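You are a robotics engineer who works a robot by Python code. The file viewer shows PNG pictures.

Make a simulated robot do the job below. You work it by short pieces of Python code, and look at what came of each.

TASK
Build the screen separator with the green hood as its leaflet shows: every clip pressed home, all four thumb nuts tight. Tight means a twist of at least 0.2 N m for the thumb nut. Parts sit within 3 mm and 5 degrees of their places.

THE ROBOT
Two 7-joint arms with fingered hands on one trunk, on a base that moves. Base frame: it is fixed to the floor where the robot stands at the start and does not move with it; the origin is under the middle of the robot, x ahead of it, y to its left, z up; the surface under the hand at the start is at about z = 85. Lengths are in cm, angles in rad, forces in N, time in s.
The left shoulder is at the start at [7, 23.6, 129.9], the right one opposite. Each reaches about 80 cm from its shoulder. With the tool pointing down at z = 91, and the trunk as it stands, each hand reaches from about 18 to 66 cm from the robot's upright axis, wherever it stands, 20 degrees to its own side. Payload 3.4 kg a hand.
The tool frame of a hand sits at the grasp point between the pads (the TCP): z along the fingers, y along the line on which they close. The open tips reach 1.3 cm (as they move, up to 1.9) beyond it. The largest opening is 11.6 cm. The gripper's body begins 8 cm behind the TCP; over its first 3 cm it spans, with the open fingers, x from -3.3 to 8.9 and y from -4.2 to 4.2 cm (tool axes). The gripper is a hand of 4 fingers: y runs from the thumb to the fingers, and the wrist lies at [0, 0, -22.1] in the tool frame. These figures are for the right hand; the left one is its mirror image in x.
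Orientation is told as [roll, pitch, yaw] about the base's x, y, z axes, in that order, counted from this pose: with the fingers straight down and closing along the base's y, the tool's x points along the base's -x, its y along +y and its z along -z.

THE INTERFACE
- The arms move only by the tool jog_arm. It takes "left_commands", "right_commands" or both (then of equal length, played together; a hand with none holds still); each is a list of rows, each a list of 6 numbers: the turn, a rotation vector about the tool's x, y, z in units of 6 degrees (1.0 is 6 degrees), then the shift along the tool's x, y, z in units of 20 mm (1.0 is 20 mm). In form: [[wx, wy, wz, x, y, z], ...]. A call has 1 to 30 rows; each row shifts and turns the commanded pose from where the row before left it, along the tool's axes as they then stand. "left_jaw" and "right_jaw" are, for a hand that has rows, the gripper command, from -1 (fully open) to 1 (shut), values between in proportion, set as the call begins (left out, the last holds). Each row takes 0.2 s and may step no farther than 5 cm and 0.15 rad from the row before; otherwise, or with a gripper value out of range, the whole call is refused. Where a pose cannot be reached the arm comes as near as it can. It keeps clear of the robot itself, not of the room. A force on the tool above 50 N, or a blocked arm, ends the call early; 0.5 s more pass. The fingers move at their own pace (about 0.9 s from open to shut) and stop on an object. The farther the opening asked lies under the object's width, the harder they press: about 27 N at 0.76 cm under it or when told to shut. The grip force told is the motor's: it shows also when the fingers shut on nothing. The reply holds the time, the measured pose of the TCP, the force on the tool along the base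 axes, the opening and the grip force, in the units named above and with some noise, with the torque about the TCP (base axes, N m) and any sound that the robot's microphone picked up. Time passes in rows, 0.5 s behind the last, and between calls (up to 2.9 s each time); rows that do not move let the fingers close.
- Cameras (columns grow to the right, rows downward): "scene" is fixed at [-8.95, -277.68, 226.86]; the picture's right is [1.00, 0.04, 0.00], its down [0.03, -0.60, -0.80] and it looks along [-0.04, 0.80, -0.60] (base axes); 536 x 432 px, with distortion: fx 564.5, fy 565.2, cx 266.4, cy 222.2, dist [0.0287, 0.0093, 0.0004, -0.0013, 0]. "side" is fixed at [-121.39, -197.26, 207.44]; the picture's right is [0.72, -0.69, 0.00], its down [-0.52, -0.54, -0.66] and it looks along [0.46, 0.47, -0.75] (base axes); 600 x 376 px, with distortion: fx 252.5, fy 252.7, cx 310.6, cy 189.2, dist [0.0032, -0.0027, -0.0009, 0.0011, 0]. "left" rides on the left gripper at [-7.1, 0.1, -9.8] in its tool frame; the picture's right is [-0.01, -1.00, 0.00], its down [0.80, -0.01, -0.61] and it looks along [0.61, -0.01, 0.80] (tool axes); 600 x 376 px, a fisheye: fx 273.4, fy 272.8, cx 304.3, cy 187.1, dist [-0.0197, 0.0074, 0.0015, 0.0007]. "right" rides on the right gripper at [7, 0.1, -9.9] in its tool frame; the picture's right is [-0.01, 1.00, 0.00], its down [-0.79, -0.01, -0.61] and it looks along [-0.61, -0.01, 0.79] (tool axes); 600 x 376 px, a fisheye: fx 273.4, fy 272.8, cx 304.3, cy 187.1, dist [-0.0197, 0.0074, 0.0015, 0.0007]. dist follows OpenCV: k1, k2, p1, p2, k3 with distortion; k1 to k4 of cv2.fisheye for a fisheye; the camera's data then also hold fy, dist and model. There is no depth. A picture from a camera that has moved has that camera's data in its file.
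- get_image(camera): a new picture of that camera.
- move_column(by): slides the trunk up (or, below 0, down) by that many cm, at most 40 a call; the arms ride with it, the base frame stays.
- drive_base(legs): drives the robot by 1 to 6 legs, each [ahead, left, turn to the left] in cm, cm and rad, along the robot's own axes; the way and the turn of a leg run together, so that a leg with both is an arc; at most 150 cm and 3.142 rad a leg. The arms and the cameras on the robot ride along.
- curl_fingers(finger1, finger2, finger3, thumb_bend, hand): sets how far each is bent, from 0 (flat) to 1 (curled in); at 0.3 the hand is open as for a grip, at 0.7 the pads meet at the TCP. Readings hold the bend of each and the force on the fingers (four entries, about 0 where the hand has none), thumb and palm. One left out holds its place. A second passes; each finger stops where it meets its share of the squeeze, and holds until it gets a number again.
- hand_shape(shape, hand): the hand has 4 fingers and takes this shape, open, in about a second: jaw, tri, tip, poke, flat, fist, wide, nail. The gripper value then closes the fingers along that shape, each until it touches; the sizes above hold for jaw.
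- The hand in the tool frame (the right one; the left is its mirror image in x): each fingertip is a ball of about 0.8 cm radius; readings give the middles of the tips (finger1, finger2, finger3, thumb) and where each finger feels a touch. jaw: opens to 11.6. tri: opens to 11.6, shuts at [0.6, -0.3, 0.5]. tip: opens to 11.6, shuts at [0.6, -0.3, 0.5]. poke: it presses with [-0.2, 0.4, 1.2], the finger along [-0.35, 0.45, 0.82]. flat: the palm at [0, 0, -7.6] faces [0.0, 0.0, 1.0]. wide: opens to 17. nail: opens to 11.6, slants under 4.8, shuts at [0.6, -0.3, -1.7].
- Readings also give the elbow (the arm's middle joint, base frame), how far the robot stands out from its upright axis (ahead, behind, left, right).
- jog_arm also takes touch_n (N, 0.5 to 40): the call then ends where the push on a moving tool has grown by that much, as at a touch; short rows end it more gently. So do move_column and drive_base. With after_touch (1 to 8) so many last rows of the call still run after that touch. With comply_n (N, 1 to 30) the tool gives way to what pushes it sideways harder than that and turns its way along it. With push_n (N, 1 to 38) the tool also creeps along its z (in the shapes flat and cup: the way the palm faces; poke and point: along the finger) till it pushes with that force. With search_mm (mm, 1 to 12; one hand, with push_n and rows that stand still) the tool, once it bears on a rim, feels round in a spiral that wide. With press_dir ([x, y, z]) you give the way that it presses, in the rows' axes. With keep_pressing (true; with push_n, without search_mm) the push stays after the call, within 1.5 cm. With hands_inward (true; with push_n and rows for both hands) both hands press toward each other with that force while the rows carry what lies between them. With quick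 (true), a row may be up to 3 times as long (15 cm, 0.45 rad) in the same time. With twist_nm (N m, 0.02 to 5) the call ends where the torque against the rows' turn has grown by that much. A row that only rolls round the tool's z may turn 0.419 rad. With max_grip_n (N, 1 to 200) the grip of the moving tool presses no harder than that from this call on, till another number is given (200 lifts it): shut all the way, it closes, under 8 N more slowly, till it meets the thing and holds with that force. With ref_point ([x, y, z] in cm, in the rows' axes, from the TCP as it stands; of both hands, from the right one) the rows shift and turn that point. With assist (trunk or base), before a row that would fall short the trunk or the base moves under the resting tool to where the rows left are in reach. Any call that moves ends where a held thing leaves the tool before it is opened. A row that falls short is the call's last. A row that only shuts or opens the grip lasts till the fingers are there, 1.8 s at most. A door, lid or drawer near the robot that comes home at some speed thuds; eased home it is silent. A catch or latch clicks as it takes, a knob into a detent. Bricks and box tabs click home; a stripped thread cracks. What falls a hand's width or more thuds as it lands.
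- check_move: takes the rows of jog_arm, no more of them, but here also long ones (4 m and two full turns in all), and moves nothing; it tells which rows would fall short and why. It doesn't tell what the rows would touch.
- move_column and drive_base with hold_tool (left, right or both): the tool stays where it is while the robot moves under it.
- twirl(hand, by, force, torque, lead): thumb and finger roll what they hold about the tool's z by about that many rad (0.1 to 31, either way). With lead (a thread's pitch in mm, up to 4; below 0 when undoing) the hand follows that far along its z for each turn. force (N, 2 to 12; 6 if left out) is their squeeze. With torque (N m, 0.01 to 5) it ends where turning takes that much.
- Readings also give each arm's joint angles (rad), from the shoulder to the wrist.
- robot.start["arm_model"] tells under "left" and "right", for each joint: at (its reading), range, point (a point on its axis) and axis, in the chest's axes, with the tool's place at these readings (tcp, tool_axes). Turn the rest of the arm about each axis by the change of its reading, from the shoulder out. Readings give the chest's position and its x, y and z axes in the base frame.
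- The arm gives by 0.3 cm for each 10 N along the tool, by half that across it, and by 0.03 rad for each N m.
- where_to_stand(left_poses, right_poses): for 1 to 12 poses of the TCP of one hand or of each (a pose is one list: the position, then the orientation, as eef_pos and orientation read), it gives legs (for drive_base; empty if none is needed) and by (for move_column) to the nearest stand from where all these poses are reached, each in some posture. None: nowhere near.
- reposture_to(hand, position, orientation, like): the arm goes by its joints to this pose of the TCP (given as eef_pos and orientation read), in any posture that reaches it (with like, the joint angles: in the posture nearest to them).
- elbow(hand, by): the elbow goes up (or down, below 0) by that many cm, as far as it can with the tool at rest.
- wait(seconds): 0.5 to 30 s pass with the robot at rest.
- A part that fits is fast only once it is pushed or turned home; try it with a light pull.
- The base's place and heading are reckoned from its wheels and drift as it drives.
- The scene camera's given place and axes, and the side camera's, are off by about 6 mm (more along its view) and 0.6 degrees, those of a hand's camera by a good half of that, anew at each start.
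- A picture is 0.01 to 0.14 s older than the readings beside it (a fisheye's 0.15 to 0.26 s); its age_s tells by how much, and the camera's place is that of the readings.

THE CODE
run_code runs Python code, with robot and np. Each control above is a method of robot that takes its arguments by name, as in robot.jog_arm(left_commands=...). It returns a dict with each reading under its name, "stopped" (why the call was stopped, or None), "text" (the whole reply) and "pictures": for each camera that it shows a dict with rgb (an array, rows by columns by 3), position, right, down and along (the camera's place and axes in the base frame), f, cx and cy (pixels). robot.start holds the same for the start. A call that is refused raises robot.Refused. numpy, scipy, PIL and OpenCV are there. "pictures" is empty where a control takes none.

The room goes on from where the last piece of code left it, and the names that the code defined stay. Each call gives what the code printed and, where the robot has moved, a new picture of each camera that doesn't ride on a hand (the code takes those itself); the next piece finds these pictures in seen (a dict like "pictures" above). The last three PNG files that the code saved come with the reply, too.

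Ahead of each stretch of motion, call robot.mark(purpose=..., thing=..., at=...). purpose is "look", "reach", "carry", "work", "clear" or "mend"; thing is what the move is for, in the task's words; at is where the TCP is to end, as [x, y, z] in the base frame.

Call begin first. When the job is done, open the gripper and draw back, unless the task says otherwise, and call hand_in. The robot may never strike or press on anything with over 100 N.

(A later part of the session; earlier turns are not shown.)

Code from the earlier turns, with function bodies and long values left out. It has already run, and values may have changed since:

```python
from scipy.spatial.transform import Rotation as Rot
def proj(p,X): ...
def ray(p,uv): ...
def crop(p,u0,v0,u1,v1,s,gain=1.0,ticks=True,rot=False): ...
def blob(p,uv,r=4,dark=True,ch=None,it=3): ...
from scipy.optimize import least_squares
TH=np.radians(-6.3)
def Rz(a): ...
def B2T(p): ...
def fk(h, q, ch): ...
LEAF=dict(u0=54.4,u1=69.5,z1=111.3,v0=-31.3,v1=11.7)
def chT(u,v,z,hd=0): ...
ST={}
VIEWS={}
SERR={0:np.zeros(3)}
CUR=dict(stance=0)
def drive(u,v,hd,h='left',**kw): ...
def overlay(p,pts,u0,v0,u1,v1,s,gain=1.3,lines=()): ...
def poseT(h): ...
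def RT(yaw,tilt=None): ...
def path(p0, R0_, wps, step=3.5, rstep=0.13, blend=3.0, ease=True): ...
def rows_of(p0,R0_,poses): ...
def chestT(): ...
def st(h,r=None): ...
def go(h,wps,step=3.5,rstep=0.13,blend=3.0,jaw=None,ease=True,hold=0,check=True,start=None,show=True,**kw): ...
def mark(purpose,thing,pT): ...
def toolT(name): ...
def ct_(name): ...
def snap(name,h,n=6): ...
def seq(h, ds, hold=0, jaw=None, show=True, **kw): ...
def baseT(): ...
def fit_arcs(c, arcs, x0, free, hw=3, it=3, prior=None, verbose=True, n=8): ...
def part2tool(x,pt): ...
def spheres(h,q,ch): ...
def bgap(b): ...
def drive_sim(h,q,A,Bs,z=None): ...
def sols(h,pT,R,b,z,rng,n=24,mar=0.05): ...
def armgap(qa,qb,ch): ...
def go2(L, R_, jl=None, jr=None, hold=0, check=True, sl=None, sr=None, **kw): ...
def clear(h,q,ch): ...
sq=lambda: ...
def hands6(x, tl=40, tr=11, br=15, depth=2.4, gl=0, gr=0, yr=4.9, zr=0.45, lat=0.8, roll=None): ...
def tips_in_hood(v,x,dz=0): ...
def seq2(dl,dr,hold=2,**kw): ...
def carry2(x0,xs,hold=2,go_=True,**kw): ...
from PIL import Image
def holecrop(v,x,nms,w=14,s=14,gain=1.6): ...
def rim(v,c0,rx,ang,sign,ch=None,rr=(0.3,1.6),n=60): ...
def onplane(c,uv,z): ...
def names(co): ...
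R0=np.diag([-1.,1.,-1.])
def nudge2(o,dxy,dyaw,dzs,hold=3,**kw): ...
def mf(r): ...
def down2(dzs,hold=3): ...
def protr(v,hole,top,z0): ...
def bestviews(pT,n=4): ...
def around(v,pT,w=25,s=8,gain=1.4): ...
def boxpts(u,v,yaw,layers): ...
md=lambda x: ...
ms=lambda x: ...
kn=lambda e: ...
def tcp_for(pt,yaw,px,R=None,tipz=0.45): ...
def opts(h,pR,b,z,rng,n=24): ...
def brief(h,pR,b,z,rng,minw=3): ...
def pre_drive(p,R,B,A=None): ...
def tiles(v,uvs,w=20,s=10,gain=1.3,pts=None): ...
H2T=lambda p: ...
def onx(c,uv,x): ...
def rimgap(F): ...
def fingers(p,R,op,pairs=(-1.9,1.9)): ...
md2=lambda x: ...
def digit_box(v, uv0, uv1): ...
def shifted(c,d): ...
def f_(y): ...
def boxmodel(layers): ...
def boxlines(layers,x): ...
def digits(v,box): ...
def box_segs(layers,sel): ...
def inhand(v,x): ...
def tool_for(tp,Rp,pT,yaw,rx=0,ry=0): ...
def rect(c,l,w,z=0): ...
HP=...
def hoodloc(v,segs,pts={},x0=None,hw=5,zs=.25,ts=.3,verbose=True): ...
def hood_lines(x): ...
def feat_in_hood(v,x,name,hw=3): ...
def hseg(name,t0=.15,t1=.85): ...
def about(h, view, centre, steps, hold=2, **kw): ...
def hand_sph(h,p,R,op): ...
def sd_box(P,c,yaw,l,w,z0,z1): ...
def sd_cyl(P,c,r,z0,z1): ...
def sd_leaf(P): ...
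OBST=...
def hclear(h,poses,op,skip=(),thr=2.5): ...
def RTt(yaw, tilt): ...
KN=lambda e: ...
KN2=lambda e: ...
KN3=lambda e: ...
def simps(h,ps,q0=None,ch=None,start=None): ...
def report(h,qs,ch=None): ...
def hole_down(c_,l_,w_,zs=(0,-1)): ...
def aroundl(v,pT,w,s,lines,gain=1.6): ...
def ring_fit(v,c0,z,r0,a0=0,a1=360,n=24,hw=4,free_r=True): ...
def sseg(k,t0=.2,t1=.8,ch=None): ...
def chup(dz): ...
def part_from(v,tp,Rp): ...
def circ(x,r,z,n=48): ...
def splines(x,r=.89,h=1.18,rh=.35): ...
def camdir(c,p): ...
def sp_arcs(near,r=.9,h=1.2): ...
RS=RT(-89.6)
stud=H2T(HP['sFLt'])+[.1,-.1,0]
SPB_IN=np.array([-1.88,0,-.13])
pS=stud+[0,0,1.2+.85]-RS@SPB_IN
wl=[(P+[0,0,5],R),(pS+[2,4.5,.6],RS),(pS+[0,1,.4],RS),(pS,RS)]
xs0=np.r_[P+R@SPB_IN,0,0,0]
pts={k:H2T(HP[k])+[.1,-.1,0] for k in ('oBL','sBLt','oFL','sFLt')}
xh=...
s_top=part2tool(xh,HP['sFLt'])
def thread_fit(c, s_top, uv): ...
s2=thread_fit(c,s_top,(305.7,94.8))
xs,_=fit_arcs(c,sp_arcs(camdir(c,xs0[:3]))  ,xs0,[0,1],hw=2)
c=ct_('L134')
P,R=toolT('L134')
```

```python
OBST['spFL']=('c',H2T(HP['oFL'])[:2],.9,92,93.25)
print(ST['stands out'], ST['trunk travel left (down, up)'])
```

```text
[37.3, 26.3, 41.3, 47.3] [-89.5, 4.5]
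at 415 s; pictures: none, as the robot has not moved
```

```python
import time,itertools
FAR={'spD':(83.9,.35),'nut1':(81.13,-20.78),'nut2':(79.08,-26.05),'nut3':(75.3,19.45)}
STU={k:H2T(HP['s'+k+'t'])[:2] for k in ('FR','BR','FL','BL')}
def best(h,pt,z,yaws,b,tz,px=1.9,rng=(10,135),minq2=-.05,mar=.12,full=False):
    bs=None
    for yaw in yaws:
        R=RT(yaw); p=np.r_[pt,z]-R@[px,0,0]; o,ch=sols(h,p,R,b,tz,rng,n=24,mar=mar)
        for s,q in o:
            if q[1]<minq2 or (h=='right' and q[5]<0): continue
            sp=spheres(h,q,ch); Pp=B2T(np.array([x[0] for x in sp])); rr=np.array([x[1] for x in sp])
            m=min(sd_leaf(np.c_[Pp,rr]).min(),(90.25-Pp[:,0]-rr).min(),(43.1-Pp[:,1]-rr).min())
            if bs is None or m>bs[0]: bs=(round(float(m),1),yaw,s,q)
    return bs if full or bs is None else bs[0]
t0=time.time(); res=[]
for hd in (0,15,25,35,45):
    umax=22.3-(-5.5*np.cos(np.radians(hd))+10.7*abs(np.sin(np.radians(hd))))
    for u in (umax-6,umax-3,umax-.5):
        for v in (-14,-8,-2,4,10):
            b=(round(u,1),v,hd)
            if bgap(b)<2: continue
            for tz in (134,142.5):
                f=[best('right',FAR[k],86.4,(90,270),b,tz) for k in FAR]
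                if sum(x is not None and x>.8 for x in f)>=2:
                    s=[best('right',STU[k],96,(180,),b,tz,px=0) for k in STU]
                    res.append((b,tz,f,s))
print(time.time()-t0)
for r_ in res: print(r_)
```

```text
5.992314577102661
((np.float64(27.3), -14, 0), 134, [None, 1.3, 1.6, None], [None, None, None, None])
((np.float64(27.3), -8, 0), 134, [None, 2.3, 1.2, None], [None, 9.7, None, None])
((np.float64(27.3), 4, 0), 134, [None, 2.2, 1.2, None], [None, None, None, 9.6])
((np.float64(21.8), -8, 15), 134, [None, 2.5, 1.8, None], [9.5, 12.9, None, None])
((np.float64(21.8), -2, 15), 134, [None, 2.5, 1.5, None], [None, None, None, 9.8])
((np.float64(21.8), 4, 15), 134, [0.0, 2.3, 1.2, None], [None, None, 9.8, 12.9])
((np.float64(21.8), 4, 15), 142.5, [None, 1.2, 1.0, None], [None, 12.9, 14.5, 12.9])
((np.float64(24.3), -8, 15), 134, [None, 2.7, 1.8, None], [7.4, 12.9, None, None])
((np.float64(24.3), -8, 15), 142.5, [None, 2.7, 2.5, None], [12.0, 12.8, None, None])
((np.float64(24.3), -2, 15), 134, [0.0, 2.8, 1.3, None], [None, None, None, 8.0])
((np.float64(24.3), -2, 15), 142.5, [None, 2.7, 2.3, None], [11.4, 12.9, None, 12.9])
((np.float64(24.3), 4, 15), 134, [-0.0, 2.8, 1.5, None], [None, None, 8.2, 11.1])
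((np.float64(24.3), 4, 15), 142.5, [None, 2.7, 1.9, None], [None, 12.9, 12.8, 12.9])
((np.float64(24.3), 10, 15), 134, [0.0, 2.7, 1.3, -0.5], [None, None, 6.9, 12.9])
((np.float64(24.3), 10, 15), 142.5, [None, 2.6, 1.9, None], [None, None, 11.5, 12.9])
((np.float64(16.8), -2, 25), 134, [None, 1.7, 1.0, None], [None, None, 14.7, 13.0])
((np.float64(19.8), -8, 25), 134, [None, 2.8, 1.3, None], [13.0, 12.9, None, 12.5])
((np.float64(19.8), -8, 25), 142.5, [None, 2.5, 2.0, None], [14.1, 12.9, None, 12.9])
((np.float64(19.8), -2, 25), 134, [-0.0, 2.8, 1.8, None], [None, None, 9.8, 12.9])
((np.float64(19.8), -2, 25), 142.5, [None, 2.6, 1.8, None], [12.1, 12.9, 14.5, 12.9])
((np.float64(19.8), 4, 25), 134, [0.0, 2.6, 1.3, -1.4], [None, None, 9.1, 13.0])
((np.float64(19.8), 4, 25), 142.5, [None, 2.7, 1.9, None], [None, None, 14.3, 12.9])
((np.float64(19.8), 10, 25), 142.5, [None, 1.9, 1.0, None], [None, None, 14.1, 12.9])
((np.float64(22.3), -8, 25), 134, [0.0, 2.8, 1.9, None], [8.0, 12.9, None, 8.2])
((np.float64(22.3), -8, 25), 142.5, [None, 2.7, 2.9, None], [13.4, 12.9, None, 12.9])
((np.float64(22.3), -2, 25), 134, [-0.0, 2.7, 1.4, None], [None, None, 8.5, 12.9])
((np.float64(22.3), -2, 25), 142.5, [None, 2.8, 2.6, None], [10.9, 12.7, 13.0, 12.9])
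((np.float64(22.3), 4, 25), 134, [0.0, 2.8, 1.6, -0.6], [None, None, 8.3, 13.0])
((np.float64(22.3), 4, 25), 142.5, [None, 2.8, 2.8, None], [None, None, 11.3, 12.9])
((np.float64(22.3), 10, 25), 134, [0.0, 2.8, 1.4, 0.5], [None, None, None, None])
((np.float64(22.3), 10, 25), 142.5, [0.1, 2.8, 2.2, -0.1], [None, None, 13.5, 12.9])
((np.float64(14.7), -2, 35), 134, [None, 2.0, 1.0, None], [None, None, 19.0, 13.0])
((np.float64(14.7), 10, 35), 134, [0.1, 1.0, 0.5, 1.0], [None, None, None, None])
((np.float64(17.7), -2, 35), 134, [0.0, 2.8, 1.8, None], [None, None, 13.2, 13.0])
((np.float64(17.7), -2, 35), 142.5, [None, 2.8, 2.4, None], [12.0, 12.9, 17.9, 13.0])
((np.float64(17.7), 4, 35), 134, [0.0, 2.7, 1.3, 0.2], [None, None, 18.4, 13.0])
((np.float64(17.7), 4, 35), 142.5, [None, 2.8, 1.9, None], [None, None, 17.6, 12.9])
((np.float64(17.7), 10, 35), 134, [0.1, 2.1, 0.7, 1.6], [None, None, None, None])
((np.float64(17.7), 10, 35), 142.5, [None, 2.2, 1.1, 0.3], [None, None, 14.1, 12.9])
((np.float64(20.2), -8, 35), 134, [0.0, 2.8, 1.8, None], [None, None, 9.1, 13.0])
((np.float64(20.2), -8, 35), 142.5, [None, 2.8, 3.0, None], [13.3, 12.9, 13.6, 12.9])
((np.float64(20.2), -2, 35), 134, [0.0, 2.7, 1.2, -0.8], [None, None, 8.5, 13.0])
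((np.float64(20.2), -2, 35), 142.5, [None, 2.8, 3.2, None], [11.0, 12.9, 13.7, 12.9])
((np.float64(20.2), 4, 35), 134, [0.0, 2.8, 1.4, 1.0], [None, None, 12.5, 13.0])
((np.float64(20.2), 4, 35), 142.5, [0.1, 2.8, 2.8, -0.3], [None, None, 13.2, 12.9])
((np.float64(20.2), 10, 35), 134, [0.0, 2.8, 1.2, 1.2], [None, None, None, None])
((np.float64(20.2), 10, 35), 142.5, [0.1, 2.8, 2.5, 2.3], [None, None, 13.6, 12.9])
((np.float64(12.6), 4, 45), 134, [0.1, 1.4, 0.9, 0.6], [None, None, None, None])
((np.float64(12.6), 10, 45), 134, [0.1, 1.2, 0.5, 1.6], [None, None, None, None])
((np.float64(15.6), -2, 45), 134, [0.0, 2.8, 1.5, -0.7], [None, None, 20.5, 13.0])
((np.float64(15.6), -2, 45), 142.5, [None, 2.8, 2.3, None], [None, None, 20.5, 12.9])
((np.float64(15.6), 4, 45), 134, [0.1, 2.4, 1.0, 1.2], [None, None, None, None])
((np.float64(15.6), 4, 45), 142.5, [None, 2.8, 1.9, -0.2], [None, None, 17.6, 12.9])
((np.float64(15.6), 10, 45), 134, [0.1, 1.8, 1.1, 2.1], [None, None, None, None])
((np.float64(18.1), -8, 45), 134, [0.0, 2.8, 1.5, -2.0], [None, None, 18.2, 13.0])
((np.float64(18.1), -8, 45), 142.5, [None, 2.8, 3.4, None], [13.6, 12.9, 17.7, 13.0])
((np.float64(18.1), -2, 45), 134, [0.0, 2.8, 0.9, 0.3], [None, None, 18.1, 13.0])
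((np.float64(18.1), -2, 45), 142.5, [0.1, 2.8, 3.0, None], [None, None, 17.3, 12.9])
((np.float64(18.1), 4, 45), 134, [0.1, 2.8, 2.5, 1.9], [None, None, None, None])
((np.float64(18.1), 4, 45), 142.5, [0.1, 2.8, 3.0, 1.8], [None, None, 17.4, 12.9])
((np.float64(18.1), 10, 45), 134, [0.1, 2.5, 1.8, 1.6], [None, None, None, None])
((np.float64(18.1), 10, 45), 142.5, [0.1, 2.8, 1.9, 2.9], [None, None, 11.0, 12.9])
at 415 s; pictures: none, as the robot has not moved
```

```python
for b in ((19.5,4,35),(19.5,6,35),(18,4,42),(21,6,28)):
  for tz in (138.8,142):
    out=[]
    for px in (1.9,-1.9):
      for yaw in (0,30,60,150,180,210,330,360):
        x=best('right',FAR['spD'],86.4,(yaw,),b,tz,px=px,full=True)
        if x is not None and x[0]>1.2: out.append((px,yaw,x[0],x[2],round(x[3][3],2),round(x[3][6],2)))
    print(b,tz,round(bgap(b),1),out)
```

```text
(19.5, 4, 35) 138.8 12.8 [(-1.9, 0, 3.6, 45, np.float64(0.91), np.float64(2.3)), (-1.9, 30, 2.4, 75, np.float64(0.91), np.float64(1.82)), (-1.9, 330, 2.4, 75, np.float64(0.87), np.float64(2.88)), (-1.9, 360, 3.6, 45, np.float64(0.91), np.float64(2.3))]
(19.5, 4, 35) 142 12.8 [(-1.9, 0, 3.6, 45, np.float64(0.7), np.float64(2.19)), (-1.9, 30, 2.4, 75, np.float64(0.7), np.float64(1.71)), (-1.9, 330, 2.4, 75, np.float64(0.64), np.float64(2.76)), (-1.9, 360, 3.6, 45, np.float64(0.7), np.float64(2.19))]
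(19.5, 6, 35) 138.8 14.5 [(-1.9, 0, 3.6, 60, np.float64(0.95), np.float64(2.34)), (-1.9, 30, 2.5, 75, np.float64(0.95), np.float64(1.8)), (-1.9, 330, 2.5, 75, np.float64(0.92), np.float64(2.86)), (-1.9, 360, 3.6, 60, np.float64(0.95), np.float64(2.34))]
(19.5, 6, 35) 142 14.5 [(-1.9, 0, 3.6, 45, np.float64(0.75), np.float64(2.18)), (-1.9, 30, 2.4, 75, np.float64(0.75), np.float64(1.69)), (-1.9, 330, 2.4, 75, np.float64(0.7), np.float64(2.75)), (-1.9, 360, 3.6, 45, np.float64(0.75), np.float64(2.18))]
(18, 4, 42) 138.8 12.6 [(-1.9, 0, 3.6, 60, np.float64(0.98), np.float64(2.35)), (-1.9, 30, 2.5, 60, np.float64(0.97), np.float64(1.8)), (-1.9, 330, 2.5, 75, np.float64(0.94), np.float64(2.87)), (-1.9, 360, 3.6, 60, np.float64(0.98), np.float64(2.35))]
(18, 4, 42) 142 12.6 [(-1.9, 0, 3.6, 45, np.float64(0.78), np.float64(2.19)), (-1.9, 30, 2.5, 75, np.float64(0.78), np.float64(1.71)), (-1.9, 330, 2.5, 75, np.float64(0.74), np.float64(2.77)), (-1.9, 360, 3.6, 45, np.float64(0.78), np.float64(2.19))]
(21, 6, 28) 138.8 15.0 [(-1.9, 0, 3.6, 45, np.float64(0.87), np.float64(2.27)), (-1.9, 30, 2.4, 75, np.float64(0.87), np.float64(1.79)), (-1.9, 330, 2.4, 75, np.float64(0.82), np.float64(2.85)), (-1.9, 360, 3.6, 45, np.float64(0.87), np.float64(2.27))]
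(21, 6, 28) 142 15.0 [(-1.9, 0, 3.5, 45, np.float64(0.63), np.float64(2.15)), (-1.9, 30, 2.4, 75, np.float64(0.63), np.float64(1.66)), (-1.9, 330, 2.4, 75, np.float64(0.56), np.float64(2.71)), (-1.9, 360, 3.5, 45, np.float64(0.63), np.float64(2.15))]
at 415 s; pictures: none, as the robot has not moved
```

```python
print(LEAF)
for v in ('L109','L110','L111'):
    cc=ct_(v); print(v,cc['position'].round(1))
print(bestviews(np.array([71,0,90.])) if 'bestviews' in globals() else '')
Image.fromarray(crop(ct_('L109'),440,120,600,376,4,1.6)).save('a.png')
Image.fromarray(crop(ct_('L110'),440,120,600,376,4,1.6)).save('b.png')
Image.fromarray(crop(seen['scene'],390,60,500,180,8,1.1)).save('c.png')
```

```text
{'u0': 53.8, 'u1': 69.2, 'z1': 111.5, 'v0': -30.3, 'v1': 11.8}
L109 [ 71.9  25.8 102.8]
L110 [ 73.2  22.2 101.6]
L111 [73.  21.8 99. ]
[(14.5, 'L18', [427, 230]), (14.8, 'L17', [422, 229]), (19.9, 'L16', [391, 158]), (23.6, 'L111', [550, 294])]
at 415 s; pictures: a.png, b.png, c.png
```

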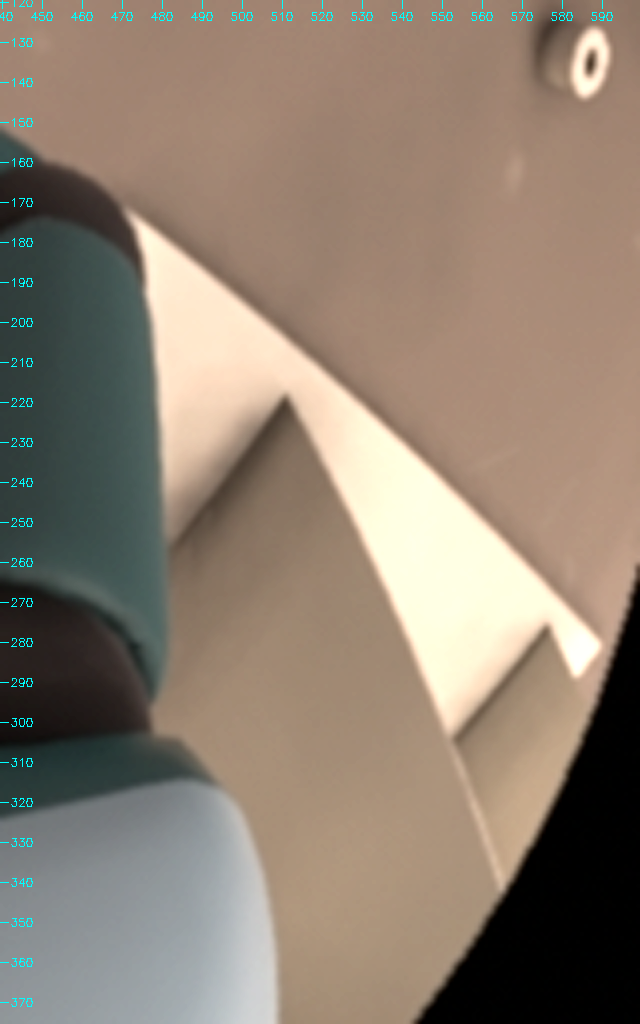

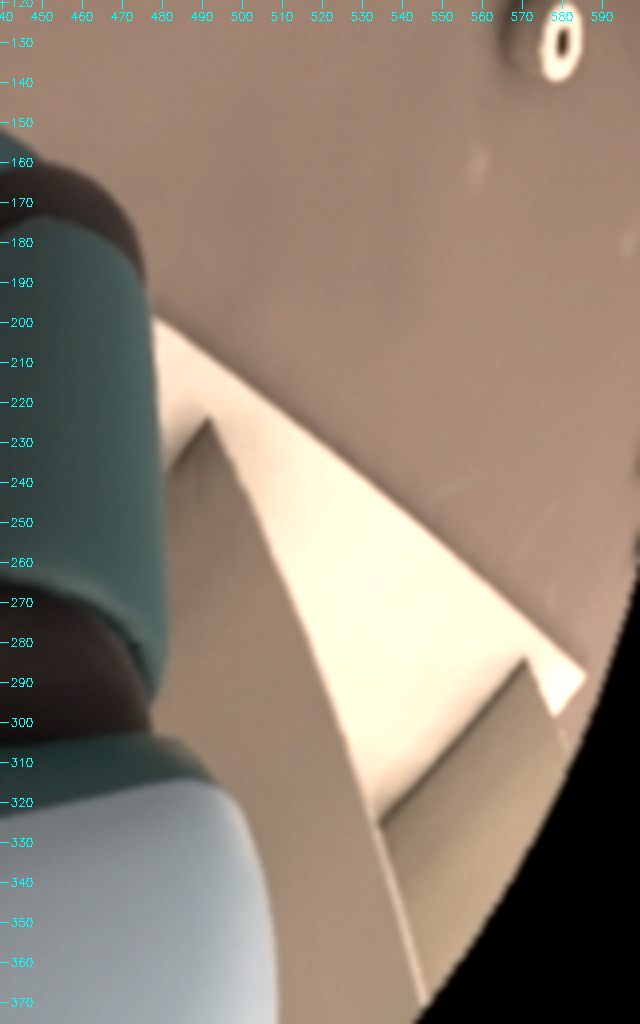

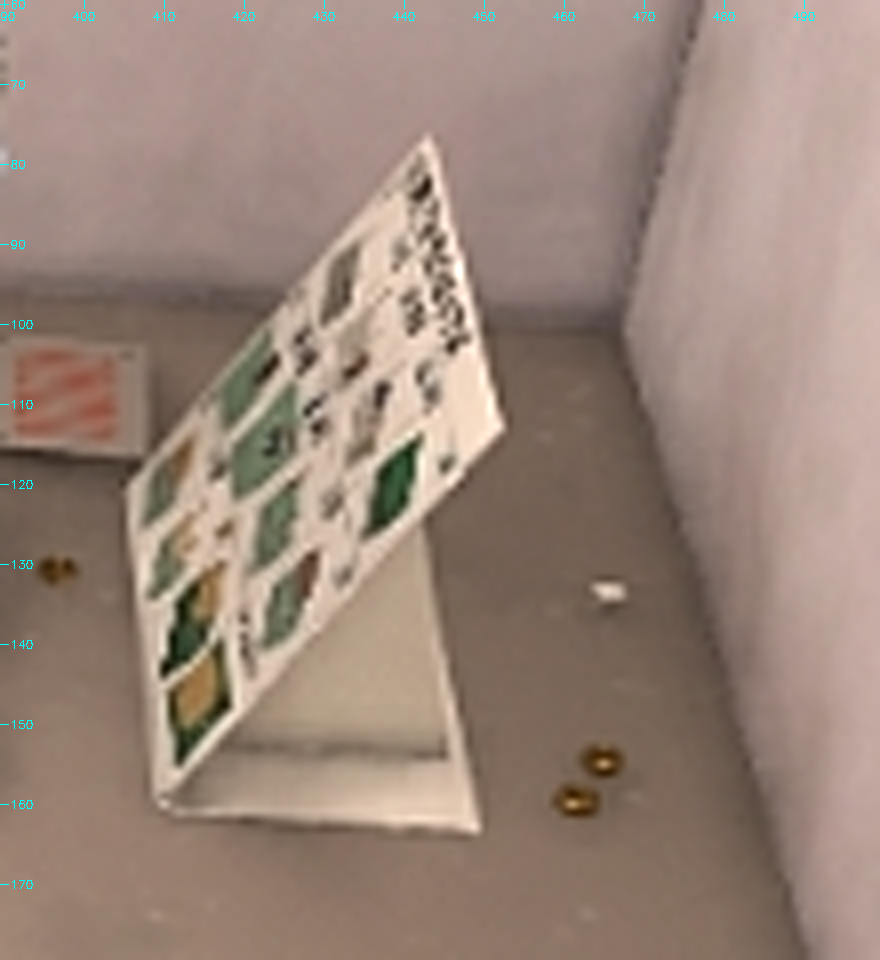

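```python
c9,c10=ct_('L109'),ct_('L110')
g1=onplane(c10,(491.7,224),85.4); g2=onplane(c10,(571,284),85.4); print(g1,g2,onplane(c9,(511,218.5),85.4),onplane(c9,(576.5,276),85.4))
def onv(c,uv,v): r_=ray(c,uv); return c['position']+r_*(v-c['position'][1])/r_[1]
print(onv(c10,(546,370),g1[1]),onv(c10,(525,300),g1[1]),onv(c9,(565,342),g1[1]))
print(onplane(c10,(579,131),86.28),onplane(c9,(587,135),86.28))
```

```text
[71.87  3.48 85.4 ] [ 72.17 -22.01  85.4 ] [71.8   3.66 85.4 ] [ 72.05 -21.52  85.4 ]
[68.31  3.48 97.79] [69.8   3.48 92.76] [68.24  3.48 97.65]
[83.88  0.27 86.28] [83.89  0.45 86.28]
at 415 s; pictures: none, as the robot has not moved
```

```python
B1=(19.5,5,35); N0=tuple(baseT()) if len(baseT())==3 else None; print(baseT(), chestT())
PL,RL=toolT('L134'); PRr,RRr=poseT('right')
wl=[(PL+[0,0,4.8],RL),(np.array([30.8,6.5,100.]),RTt(-89.6,-6))]
wr=[(np.array([39,-25,109.]),RT(55)),(np.array([41.4,-32.7,116]),RT(0))]
Lp=[(PL,RL)]*2+path(PL,RL,wl,step=2.5,blend=2); Rp_=path(PRr,RRr,wr,step=3.5,rstep=.14); n=max(len(Lp),len(Rp_)); print(len(Lp),len(Rp_))
L2=Lp+[Lp[-1]]*(n-len(Lp)); R2=Rp_+[Rp_[-1]]*(n-len(Rp_))
ql=simps('left',L2,start=(PL,RL)); qr=simps('right',R2); report('left',ql); report('right',qr); print(min(armgap(a,b,chestT()) for a,b in zip(ql,qr)))
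b0=(5.3,-5.85,.2)
drive_sim('left',ql[-1],b0,[B1]); drive_sim('right',qr[-1],b0,[B1])
ch1=chT(B1[0],B1[1],138.8,np.radians(B1[2])); t_,T_,_,_=fk('right',qr[-1],ch1); p1=B2T(t_); R1=Rz(-TH)@T_; print(p1,Rot.from_matrix(R1@R0.T).as_euler('xyz',degrees=True))
RD=RT(10); pD,_=tcp_for((83.9,.35,85.95),0,-1.9,R=RD)
w=[(np.array([82.5,1,115.5]),RT(35)),(np.array([83,.5,98]),RT(30)),(pD+[0,0,4],RD),(pD,RD)]
ps=path(p1,R1,w,step=3.5,blend=4); q_=simps('right',ps,q0=qr[-1],ch=ch1,start=(p1,R1)); report('right',q_,ch1); print([ (clear('right',q,ch1)['leaf'],clear('right',q,ch1)['wallB'][0]) for q in q_])
print(robot.check_move(left_commands=rows_of(PL,RL,L2),right_commands=rows_of(PRr,RRr,R2))['text'][:500])
```

```text
(np.float64(5.3318010668603755), np.float64(-5.715202147339384), np.float64(0.16523253422723647)) (np.float64(4.634001775274311), np.float64(-6.396237168900242), np.float64(138.75), np.float64(-0.10707189112196326))
8 15
left [-0.3, 0.33, -0.48, 2.4, 0.24, -1.9, 0.66] sw 170 {'wallL': (8.0, 'elbow'), 'leaf': (20.6, 'knuckle')} margin 0.10 j6 minq2 0.33 minq4 2.24
right [1.36, 1.35, -1.37, 2.28, -1.61, 1.6, 2.51] sw 92 {'wallL': (56.1, 'hand'), 'leaf': (20.3, 'knuckle')} margin 0.18 j4 minq2 0.81 minq4 2.25
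(15.6, 'cam', 'hand')
  drive gap [np.float64(4.2), np.float64(4.0), np.float64(4.2), np.float64(5.1), np.float64(6.6), np.float64(8.5), np.float64(10.9), np.float64(13.6)] {'leaf': (21.9, 'knuckle'), 'wallL': (5.2, 'elbow'), 'wallB': (49.7, 'cam'), 'stud': (3.1, 'tip')}
  drive gap [np.float64(4.2), np.float64(4.0), np.float64(4.2), np.float64(5.1), np.float64(6.6), np.float64(8.5), np.float64(10.9), np.float64(13.6)] {'leaf': (3.7, 'tip'), 'wallL': (33.2, 'knuckle'), 'wallB': (20.1, 'knuckle'), 'stud': (24.8, 'tip')}
[ 64.3    3.42 116.04] [-0.08 -0.05 34.77]
right [0.91, 0.8, -1.52, 0.94, -1.7, 0.97, 2.17] sw 80 {'wallL': (33.4, 'knuckle'), 'leaf': (2.1, 'fore')} margin 0.28 j4 minq2 0.80 minq4 0.94
[((3.2, 'tip'), 18.4), ((3.1, 'tip'), 15.2), ((3.0, 'tip'), 11.9), ((4.4, 'tip'), 8.6), ((6.9, 'tip'), 5.4), ((8.7, 'tip'), 3.1), ((8.9, 'knuckle'), 1.9), ((8.1, 'knuckle'), 1.7), ((5.7, 'cam'), 1.7), ((3.9, 'cam'), 1.7), ((3.4, 'cam'), 1.7), ((3.9, 'cam'), 2.1), ((4.6, 'cam'), 2.8), ((5.3, 'fore'), 3.3), ((3.3, 'fore'), 3.5), ((2.1, 'fore'), 3.5)]
every row is in reach
left fingertips at the last pose, as now bent (base frame): [[32.3, 1.6, 99.9], [31.9, 5.5, 99.8], [30.9, 5.6, 99.8], [29.7, 1.9, 99.9]]
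right fingertips at the last pose, as now bent (base frame): [[35.3, -34.2, 115.5], [39.1, -34.7, 115.5], [38.6, -38.8, 115.6], [34.8, -38.5, 115.5]]
at 415 s; pictures: scene, side
```

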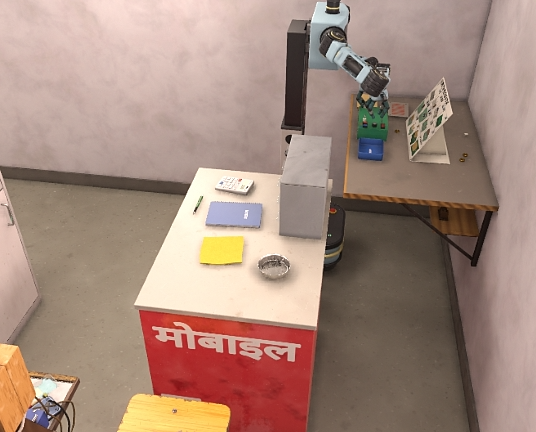

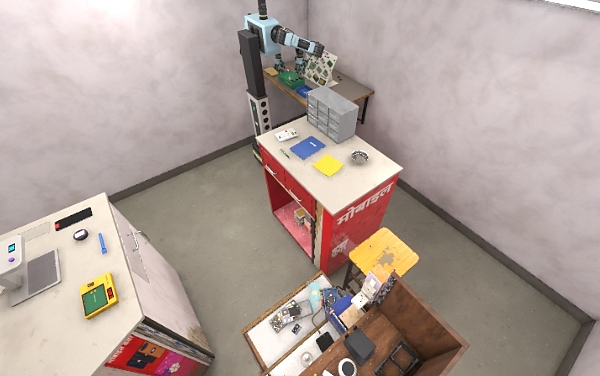

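```python
mark('clear','third spacer',wl[-1][0])
r=go2(L2,R2,jl=1-2*2.9/17,hold=0,sl=(PL,RL),check=False)
snap('L135','left')
mark('reach','fourth spacer',pD)
r=drive(*B1,h='right'); st('left'); print(r['stopped'])
snap('R136','right'); snap('L136','left')
Image.fromarray(ct_('L135')['rgb']).resize((900,564)).save('c.png')
Image.fromarray(ct_('R136')['rgb']).resize((1200,752)).save('a.png')
Image.fromarray(ct_('L136')['rgb']).resize((1200,752)).save('b.png')
```

```text
left t 419.5 T [30.93  6.67 99.96] rpyT [ -0.06  -5.9  -89.45] F [ 0.29  0.14 -1.4 ] M [-0.04  0.01  0.01] open 3.02 gf 0.1 ff [0.0, 0.1, 0.0, 0.1, 0.0, 0.0]
    q [-0.3   0.33 -0.48  2.4   0.24 -1.9   0.66] sw 170 elbT [  6.58  25.44 112.99] {'leaf': (23.8, 'knuckle'), 'wallL': (11.2, 'elbow'), 'wallB': (53.1, 'knuckle'), 'stud': (3.8, 'tip')} chestT [  5.44  -5.99 138.88] hd 0.2
right t 419.5 T [ 41.29 -32.45 115.95] rpyT [ 0.    0.11 -0.01] F [-1.03  0.18 -0.9 ] M [ 0.01 -0.01  0.02] open 2.65 gf 0.0 ff [0.0, 0.1, 0.0, 0.1, 0.1, 0.1]
    q [ 1.29  1.33 -1.3   2.29 -1.62  1.61  2.52] sw 93 elbT [ 21.08 -55.5  137.28] {'leaf': (23.8, 'tip'), 'wallL': (66.6, 'upper'), 'wallB': (44.3, 'hand'), 'stud': (31.3, 'tip')} chestT [  5.44  -5.99 138.88] hd 0.2
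     ["left joints allow a turn about the tool's z of: [4.363, -1.396]", "right joints allow a turn about the tool's z of: [0.349, -5.411]", 'stops so far: 1']
leg [17.    6.03  0.61]
right t 422.3 T [ 64.41   3.59 115.93] rpyT [ 0.06  0.06 34.37] F [ 0.99  0.93 -0.7 ] M [0.01 0.02 0.01] open 2.65 gf 0.1 ff [0.0, 0.0, 0.1, 0.1, 0.0, 0.0]
    q [ 1.29  1.34 -1.3   2.29 -1.62  1.61  2.52] sw 93 elbT [ 60.87 -26.42 137.14] {'leaf': (3.9, 'tip'), 'wallL': (33.1, 'knuckle'), 'wallB': (20.1, 'knuckle'), 'stud': (29.1, 'tip')} chestT [ 19.67   5.16 138.85] hd 34.7
     ['stops so far: 1']
odo [19.85, 3.66, 0.483] stance 16
left t 422.3 T [33.67 29.74 99.93] rpyT [ -0.11  -6.02 -55.07] F [-0.68 -0.99  0.  ] M [-0.03 -0.03 -0.01] open 3.02 gf 0.0 ff [0.1, 0.0, 0.0, 0.0, 0.0, 0.1]
    q [-0.3   0.33 -0.48  2.4   0.24 -1.9   0.66] sw 170 elbT [  2.87  31.86 113.09] {'leaf': (27.3, 'cam'), 'wallL': (4.9, 'elbow'), 'wallB': (49.5, 'cam'), 'stud': (16.0, 'tip')} chestT [ 19.67   5.16 138.85] hd 34.7
None
at 422 s; pictures: scene, side, c.png, a.png, b.png
```

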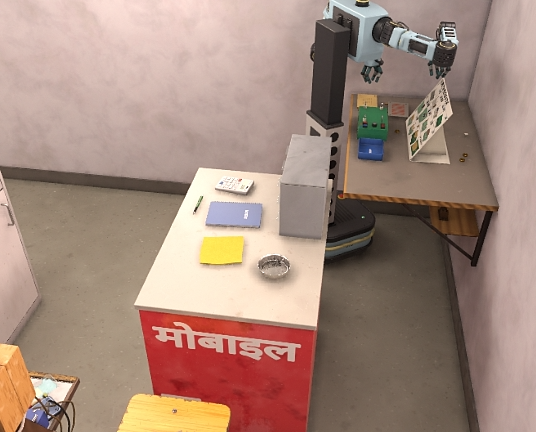

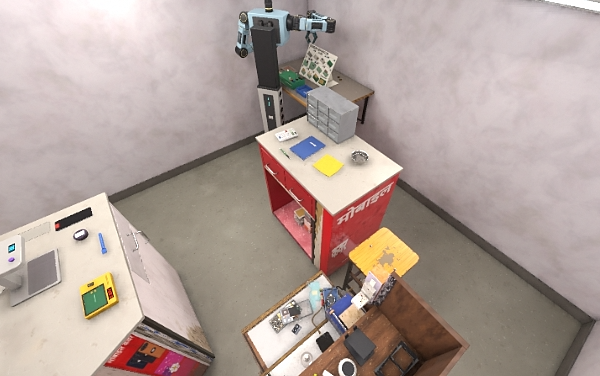

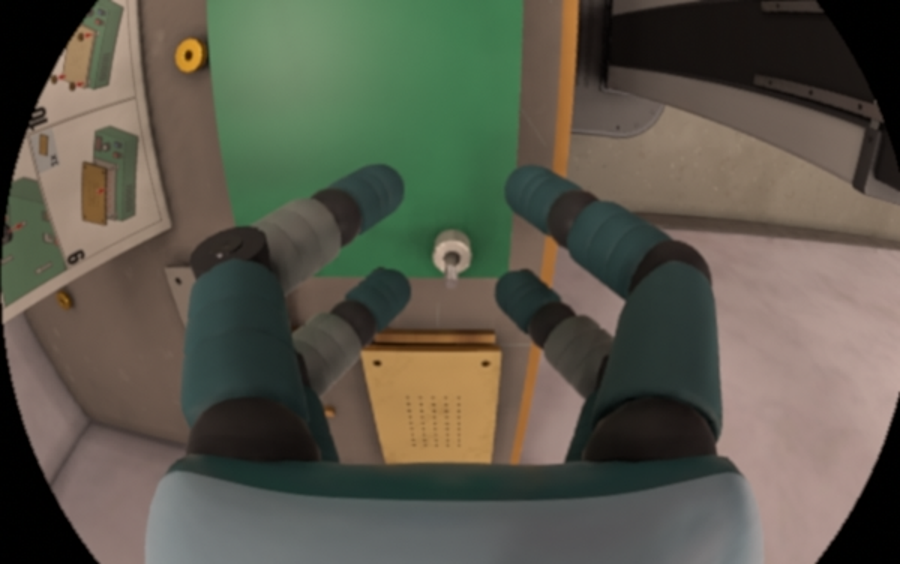

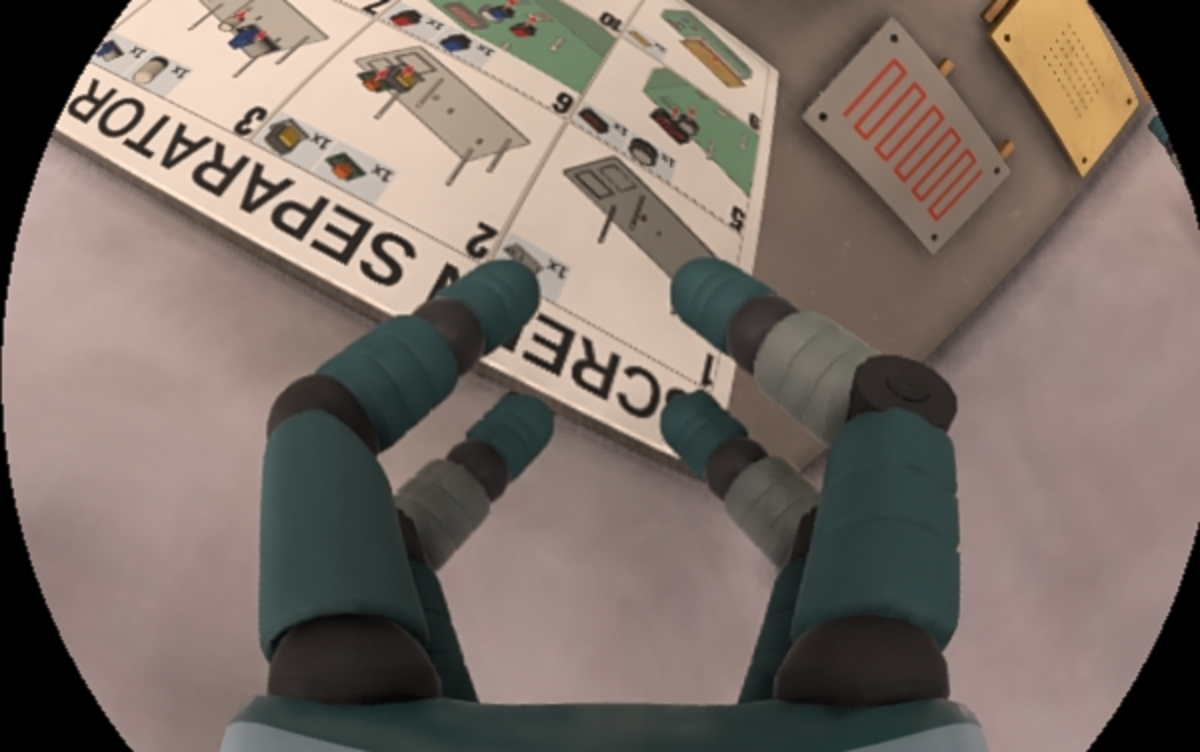

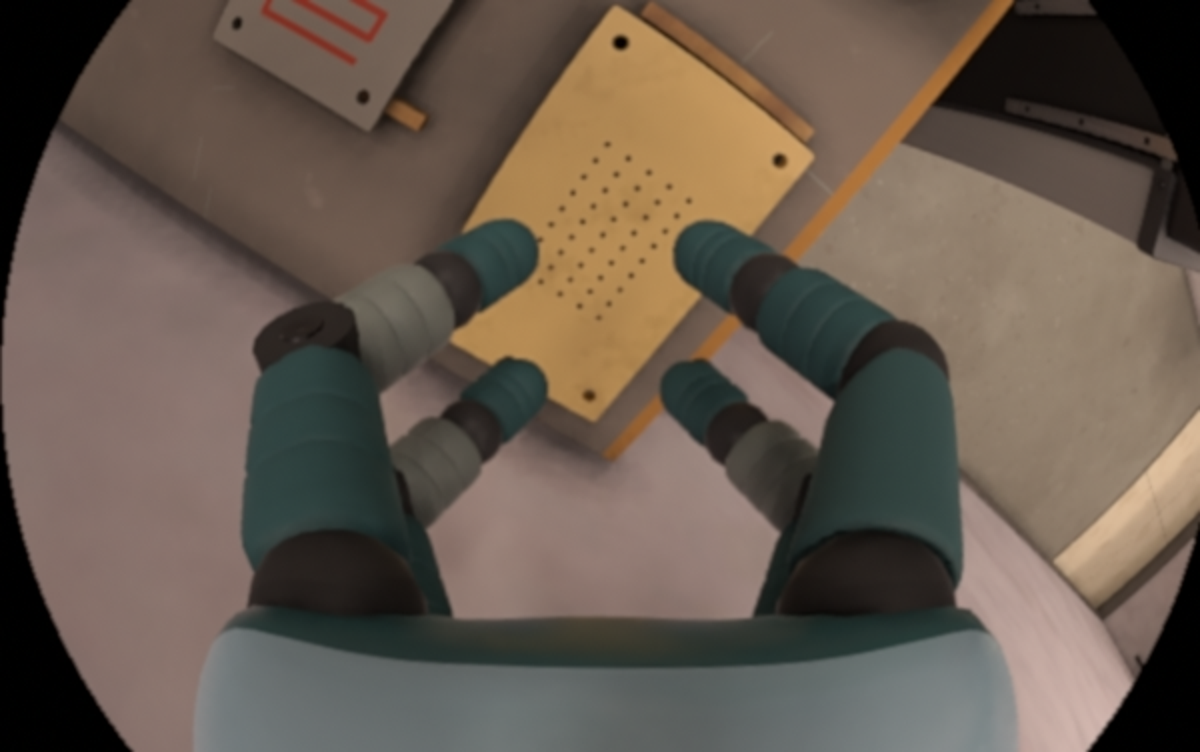

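```python
print(SERR[16],SERR[15])
for v,uvs in (('L136',{'gBR':(310,21),'gFR':(390,80),'gFL':(294.5,197.5),'hFL':(181.5,48.5),'hBL':(118.5,11.5)}),('R136',{'hFR':(447,19),'hBR':(411.5,58.5),'hFL':(498.5,85),'hBL':(467,118.5),'gBR':(503.5,19),'gBL':(542,80),'gFL':(564,51)})):
    cc=ct_(v)
    for k,uv in uvs.items():
        b_=blob(cc,uv,r=4.5 if v[0]=='L' else 3); print(v,k,b_.round(1),onplane(cc,b_,86.52 if k[0]=='g' else 86.25).round(2))
```

```text
[ 0.19 -0.37  0.01] [ 0.19 -0.37  0.01]
L136 gBR [309.9  20.9] [37.33 23.57 86.52]
L136 gFR [389.3  79.8] [28.56 23.47 86.52]
L136 gFL [294.2 197.4] [28.35 38.87 86.52]
L136 hFL [181.1  48.1] [46.04 31.66 86.25]
L136 hBL [118.1  11.3] [54.82 31.39 86.25]
R136 hFR [446.6  18.7] [45.56 16.29 86.25]
R136 hBR [411.   57.9] [54.36 16.   86.25]
R136 hFL [498.   84.8] [46.02 31.69 86.25]
R136 hBL [466.7 118.2] [54.81 31.37 86.25]
R136 gBR [503.1  18.5] [37.34 23.61 86.52]
R136 gBL [541.7  79.7] [37.16 38.99 86.52]
R136 gFL [564.1  50.3] [28.32 38.92 86.52]
at 422 s; pictures: none, as the robot has not moved
```

```python
REF={'gBR':(36.93,23.64,86.52),'gFR':(28.12,23.45,86.52),'gFL':(27.81,38.85,86.52),'gBL':(36.60,39.02,86.52),'hFL':(45.56,31.80,86.25),'hBL':(54.34,31.60,86.25),'hFR':(45.23,16.43,86.25),'hBR':(54.01,16.24,86.25)}
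def register(obs,ref=None,sig=(1.5,1.5,.03)):
    ref=ref or REF; s=CUR['stance']; e0=SERR[s].copy()
    def res(e):
        SERR[s]=np.array(e); return np.concatenate([proj(ct_(v),np.array(ref[k],float))-uv for v,o in obs.items() for k,uv in o.items()]+[(np.array(e)-e0)/sig*.3])
    so=least_squares(res,e0,loss='soft_l1'); SERR[s]=so.x.copy(); print('SERR',so.x.round(4).tolist(),'res',so.fun.round(1).tolist(),'base',np.round(baseT(),2))
register({'L136':{'gBR':(309.9,20.9),'gFR':(389.3,79.8),'gFL':(294.2,197.4),'hFL':(181.1,48.1),'hBL':(118.1,11.3)},'R136':{'hFR':(446.6,18.7),'hBR':(411,57.9),'hFL':(498,84.8),'hBL':(466.7,118.2),'gBR':(503.1,18.5),'gBL':(541.7,79.7),'gFL':(564.1,50.3)}})
cc=ct_('R136')
ln=[[np.array([69.2,v_,111.5]) for v_ in np.linspace(-12,11.8,8)]+[np.array([53.8,11.8,85.4])],[np.array([90.25,v_,85.1]) for v_ in np.linspace(-12,43.1,8)]+[np.array([50,43.1,85.1])]]
Image.fromarray(overlay(cc,{},0,0,600,376,2,gain=1.1,lines=ln)).save('a.png'); print(poseT('right')[0])
```

```text
SERR [-0.0349, -0.2615, 0.0208] res [-0.1, 0.0, 0.2, 0.2, -0.0, -0.0, 0.0, -0.0, 0.0, -0.1, -0.0, 0.1, 0.1, 0.1, -0.2, 0.0, 0.0, 0.1, -0.1, -0.1, -0.0, -0.1, -0.2, -0.0, -0.0, 0.0, 0.1] base [19.3   5.13 35.16]
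[ 64.17   3.89 115.93]
at 422 s; pictures: a.png
```

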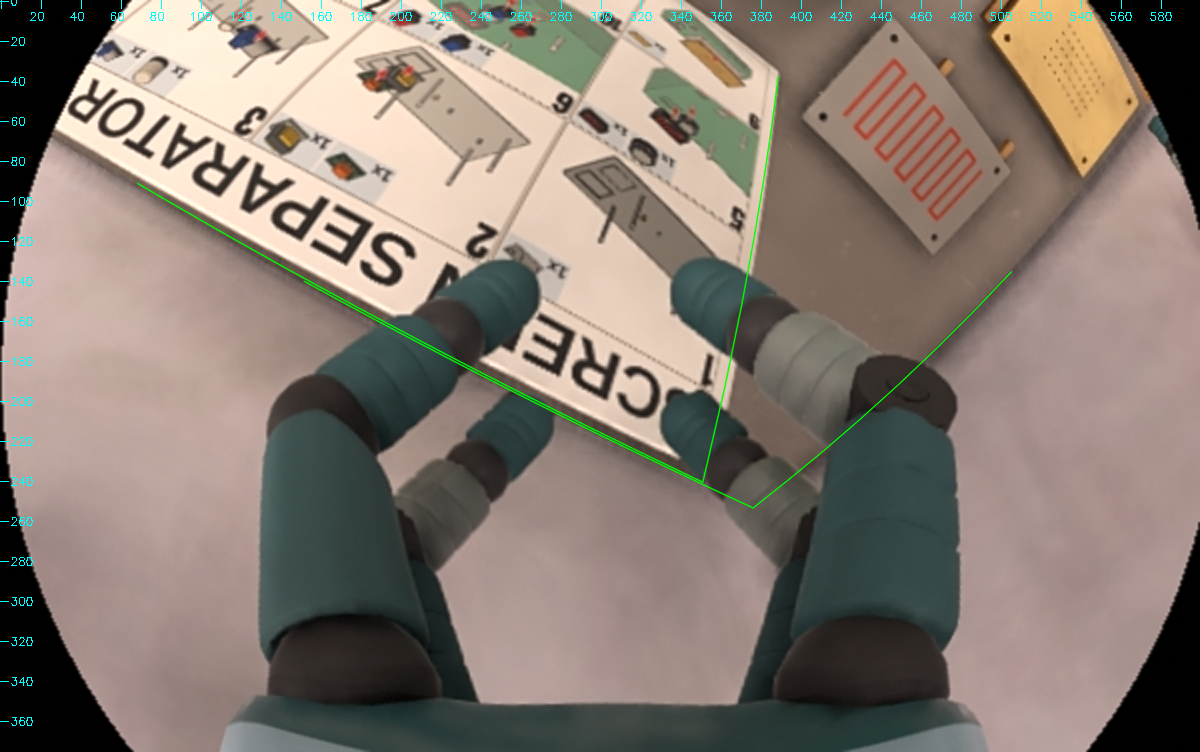

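```python
RD=RT(10); pD,_=tcp_for((83.9,.35,85.95),0,-1.9,R=RD)
w=[(np.array([82.2,1,115.5]),RT(30)),(np.array([82.4,.5,99]),RT(26)),(pD+[0,0,3.5],RD)]
ps=path(*poseT('right'),w,step=4,blend=4); q_=simps('right',ps); report('right',q_); print([ (clear('right',q,chestT())['leaf'][0],clear('right',q,chestT())['wallB'][0]) for q in q_])
r=go('right',w,step=4,blend=4,hold=2)
snap('R137','right'); c=ct_('R137'); P,R=toolT('R137')
Image.fromarray(overlay(c,{'D':np.array([83.9,.35,86.3])},0,0,600,376,2,gain=1.1)).save('a.png')
y2,_=ring_fit('R137',(83.9,.35),86.28,.89,hw=5); print(y2)
```

```text
right [0.93, 0.92, -1.46, 1.13, -1.77, 1.05, 2.25] sw 83 {'wallL': (33.1, 'knuckle'), 'leaf': (2.3, 'cam')} margin 0.29 j4 minq2 0.92 minq4 1.13
[(3.4, 18.4), (3.3, 14.5), (3.6, 10.6), (6.2, 6.7), (8.5, 3.8), (8.6, 2.6), (6.7, 2.6), (3.8, 2.6), (2.3, 2.6), (3.2, 3.1), (4.8, 3.6), (4.4, 3.7)]
right t 425.3 T [82.13 -0.07 89.98] rpyT [-0.    0.23 10.13] F [-0.37 -0.25  0.3 ] M [-0.02 -0.01 -0.01] open 2.65 gf 0.1 ff [0.1, 0.0, 0.1, 0.1, 0.1, 0.0]
    q [ 0.92  0.91 -1.44  1.12 -1.77  1.06  2.24] sw 83 elbT [ 62.75 -17.43 127.86] {'leaf': (4.5, 'fore'), 'wallL': (36.7, 'knuckle'), 'wallB': (3.4, 'hand'), 'stud': (31.4, 'cam')} chestT [ 19.59   5.1  138.91] hd 35.2
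     ['left_mean force: [0.09, 0.17, 0.5]', 'right_mean force: [0.62, 0.52, -0.75]', "right joints allow a turn about the tool's z of: [0.698, -5.236]", 'stops so far: 1']
[83.92  0.59  0.89]
at 425 s; pictures: scene, side, a.png
```

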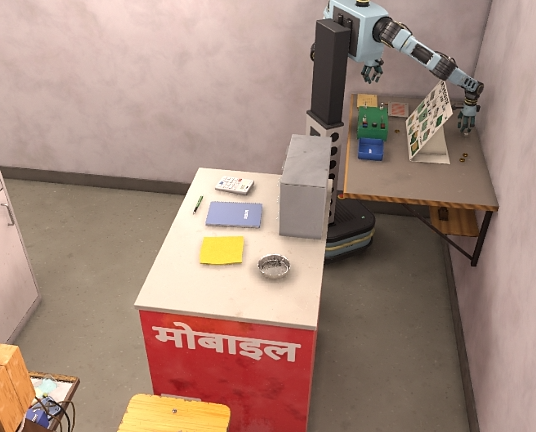

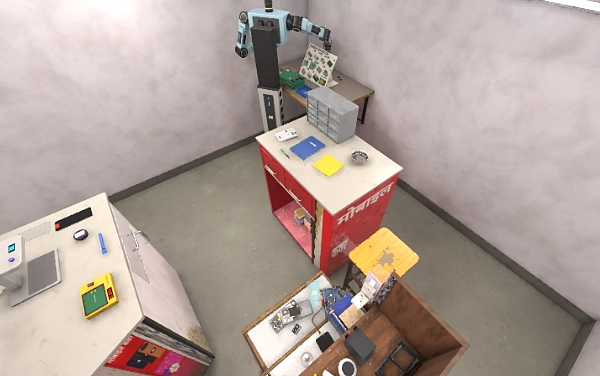

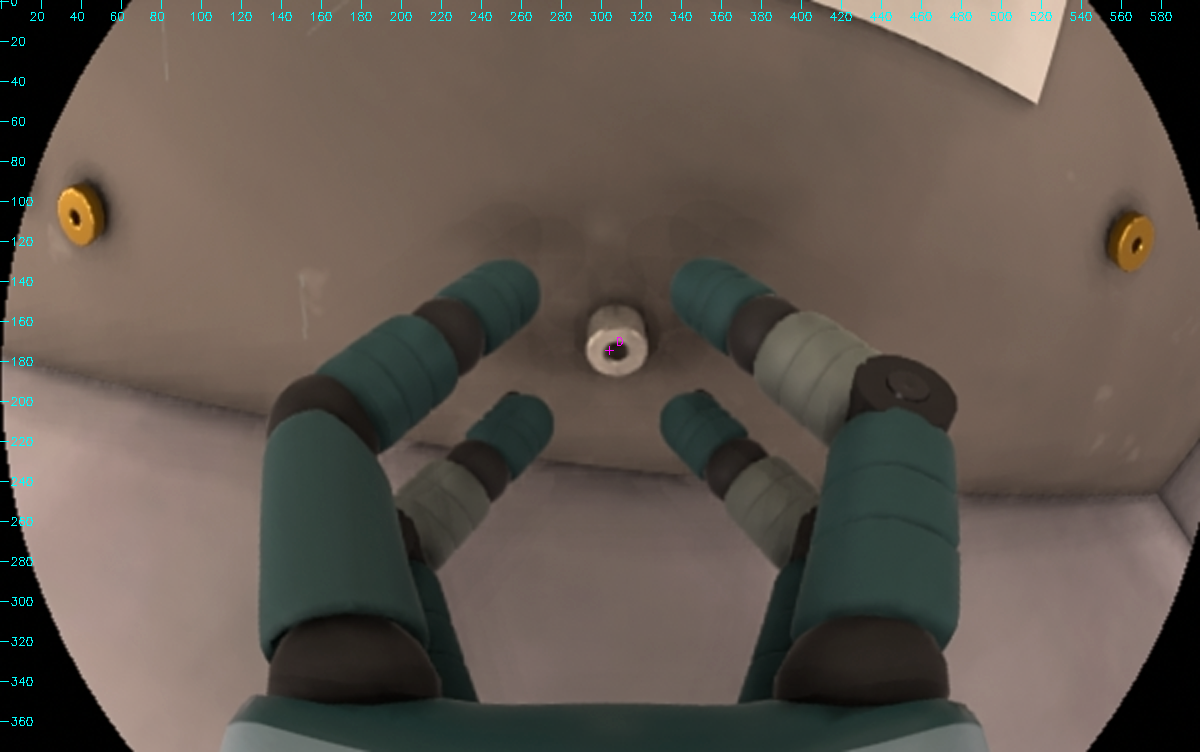

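```python
pD,_=tcp_for((y2[0],y2[1],85.97),0,-1.89,R=RD,tipz=.5)
mark('reach','fourth spacer',pD)
r=go('right',[(pD+[0,0,1.6],RD),(pD,RD)],step=1.0,blend=.6,hold=2,start=(P,R),touch_n=3)
snap('R138','right'); c=ct_('R138'); P,R=toolT('R138'); print(P)
y2,_=ring_fit('R138',y2[:2],86.28,.89,hw=3); print(y2, R.T@(np.r_[y2[:2],86.28]-P), VIEWS['R138']['tips'])
Image.fromarray(around('R138',np.r_[y2[:2],86.28],60,8,gain=1.2)).save('a.png')
c7=ct_('R137')
Image.fromarray(np.hstack([crop(c7,15,85,65,135,10,1.3),crop(c7,540,95,590,145,10,1.3)])).save('b.png')
print(onplane(c7,(37,108),85.85),onplane(c7,(568,121.5),85.85))
```

```text
right t 427.3 T [82.01  0.27 86.5 ] rpyT [ 0.   -0.23  9.78] F [ 0.22 -0.17 -0.6 ] M [ 0.   -0.02 -0.01] open 2.65 gf 0.0 ff [0.1, 0.0, 0.0, 0.0, 0.0, 0.0]
    q [ 0.87  0.82 -1.44  0.98 -1.77  0.99  2.2 ] sw 83 elbT [ 62.23 -15.77 125.89] {'leaf': (2.2, 'fore'), 'wallL': (36.3, 'knuckle'), 'wallB': (3.5, 'hand'), 'stud': (30.8, 'cam')} chestT [ 19.59   5.11 138.91] hd 35.2
     ['left_mean force: [-0.46, -0.11, 0.11]', 'right_mean force: [0.31, -0.29, -0.6]', "right joints allow a turn about the tool's z of: [0.698, -5.061]", 'stops so far: 1']
[82.05  0.29 86.53]
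[83.98  0.61  0.89] [-1.96 -0.01  0.26] [[ 1.91  2.1   0.44]
 [-1.84  2.2   0.49]
 [-1.94 -2.17  0.48]
 [ 1.95 -2.19  0.48]]
[ 81.14 -20.43  85.85] [75.4  19.67 85.85]
at 427 s; pictures: scene, side, a.png, b.png
```

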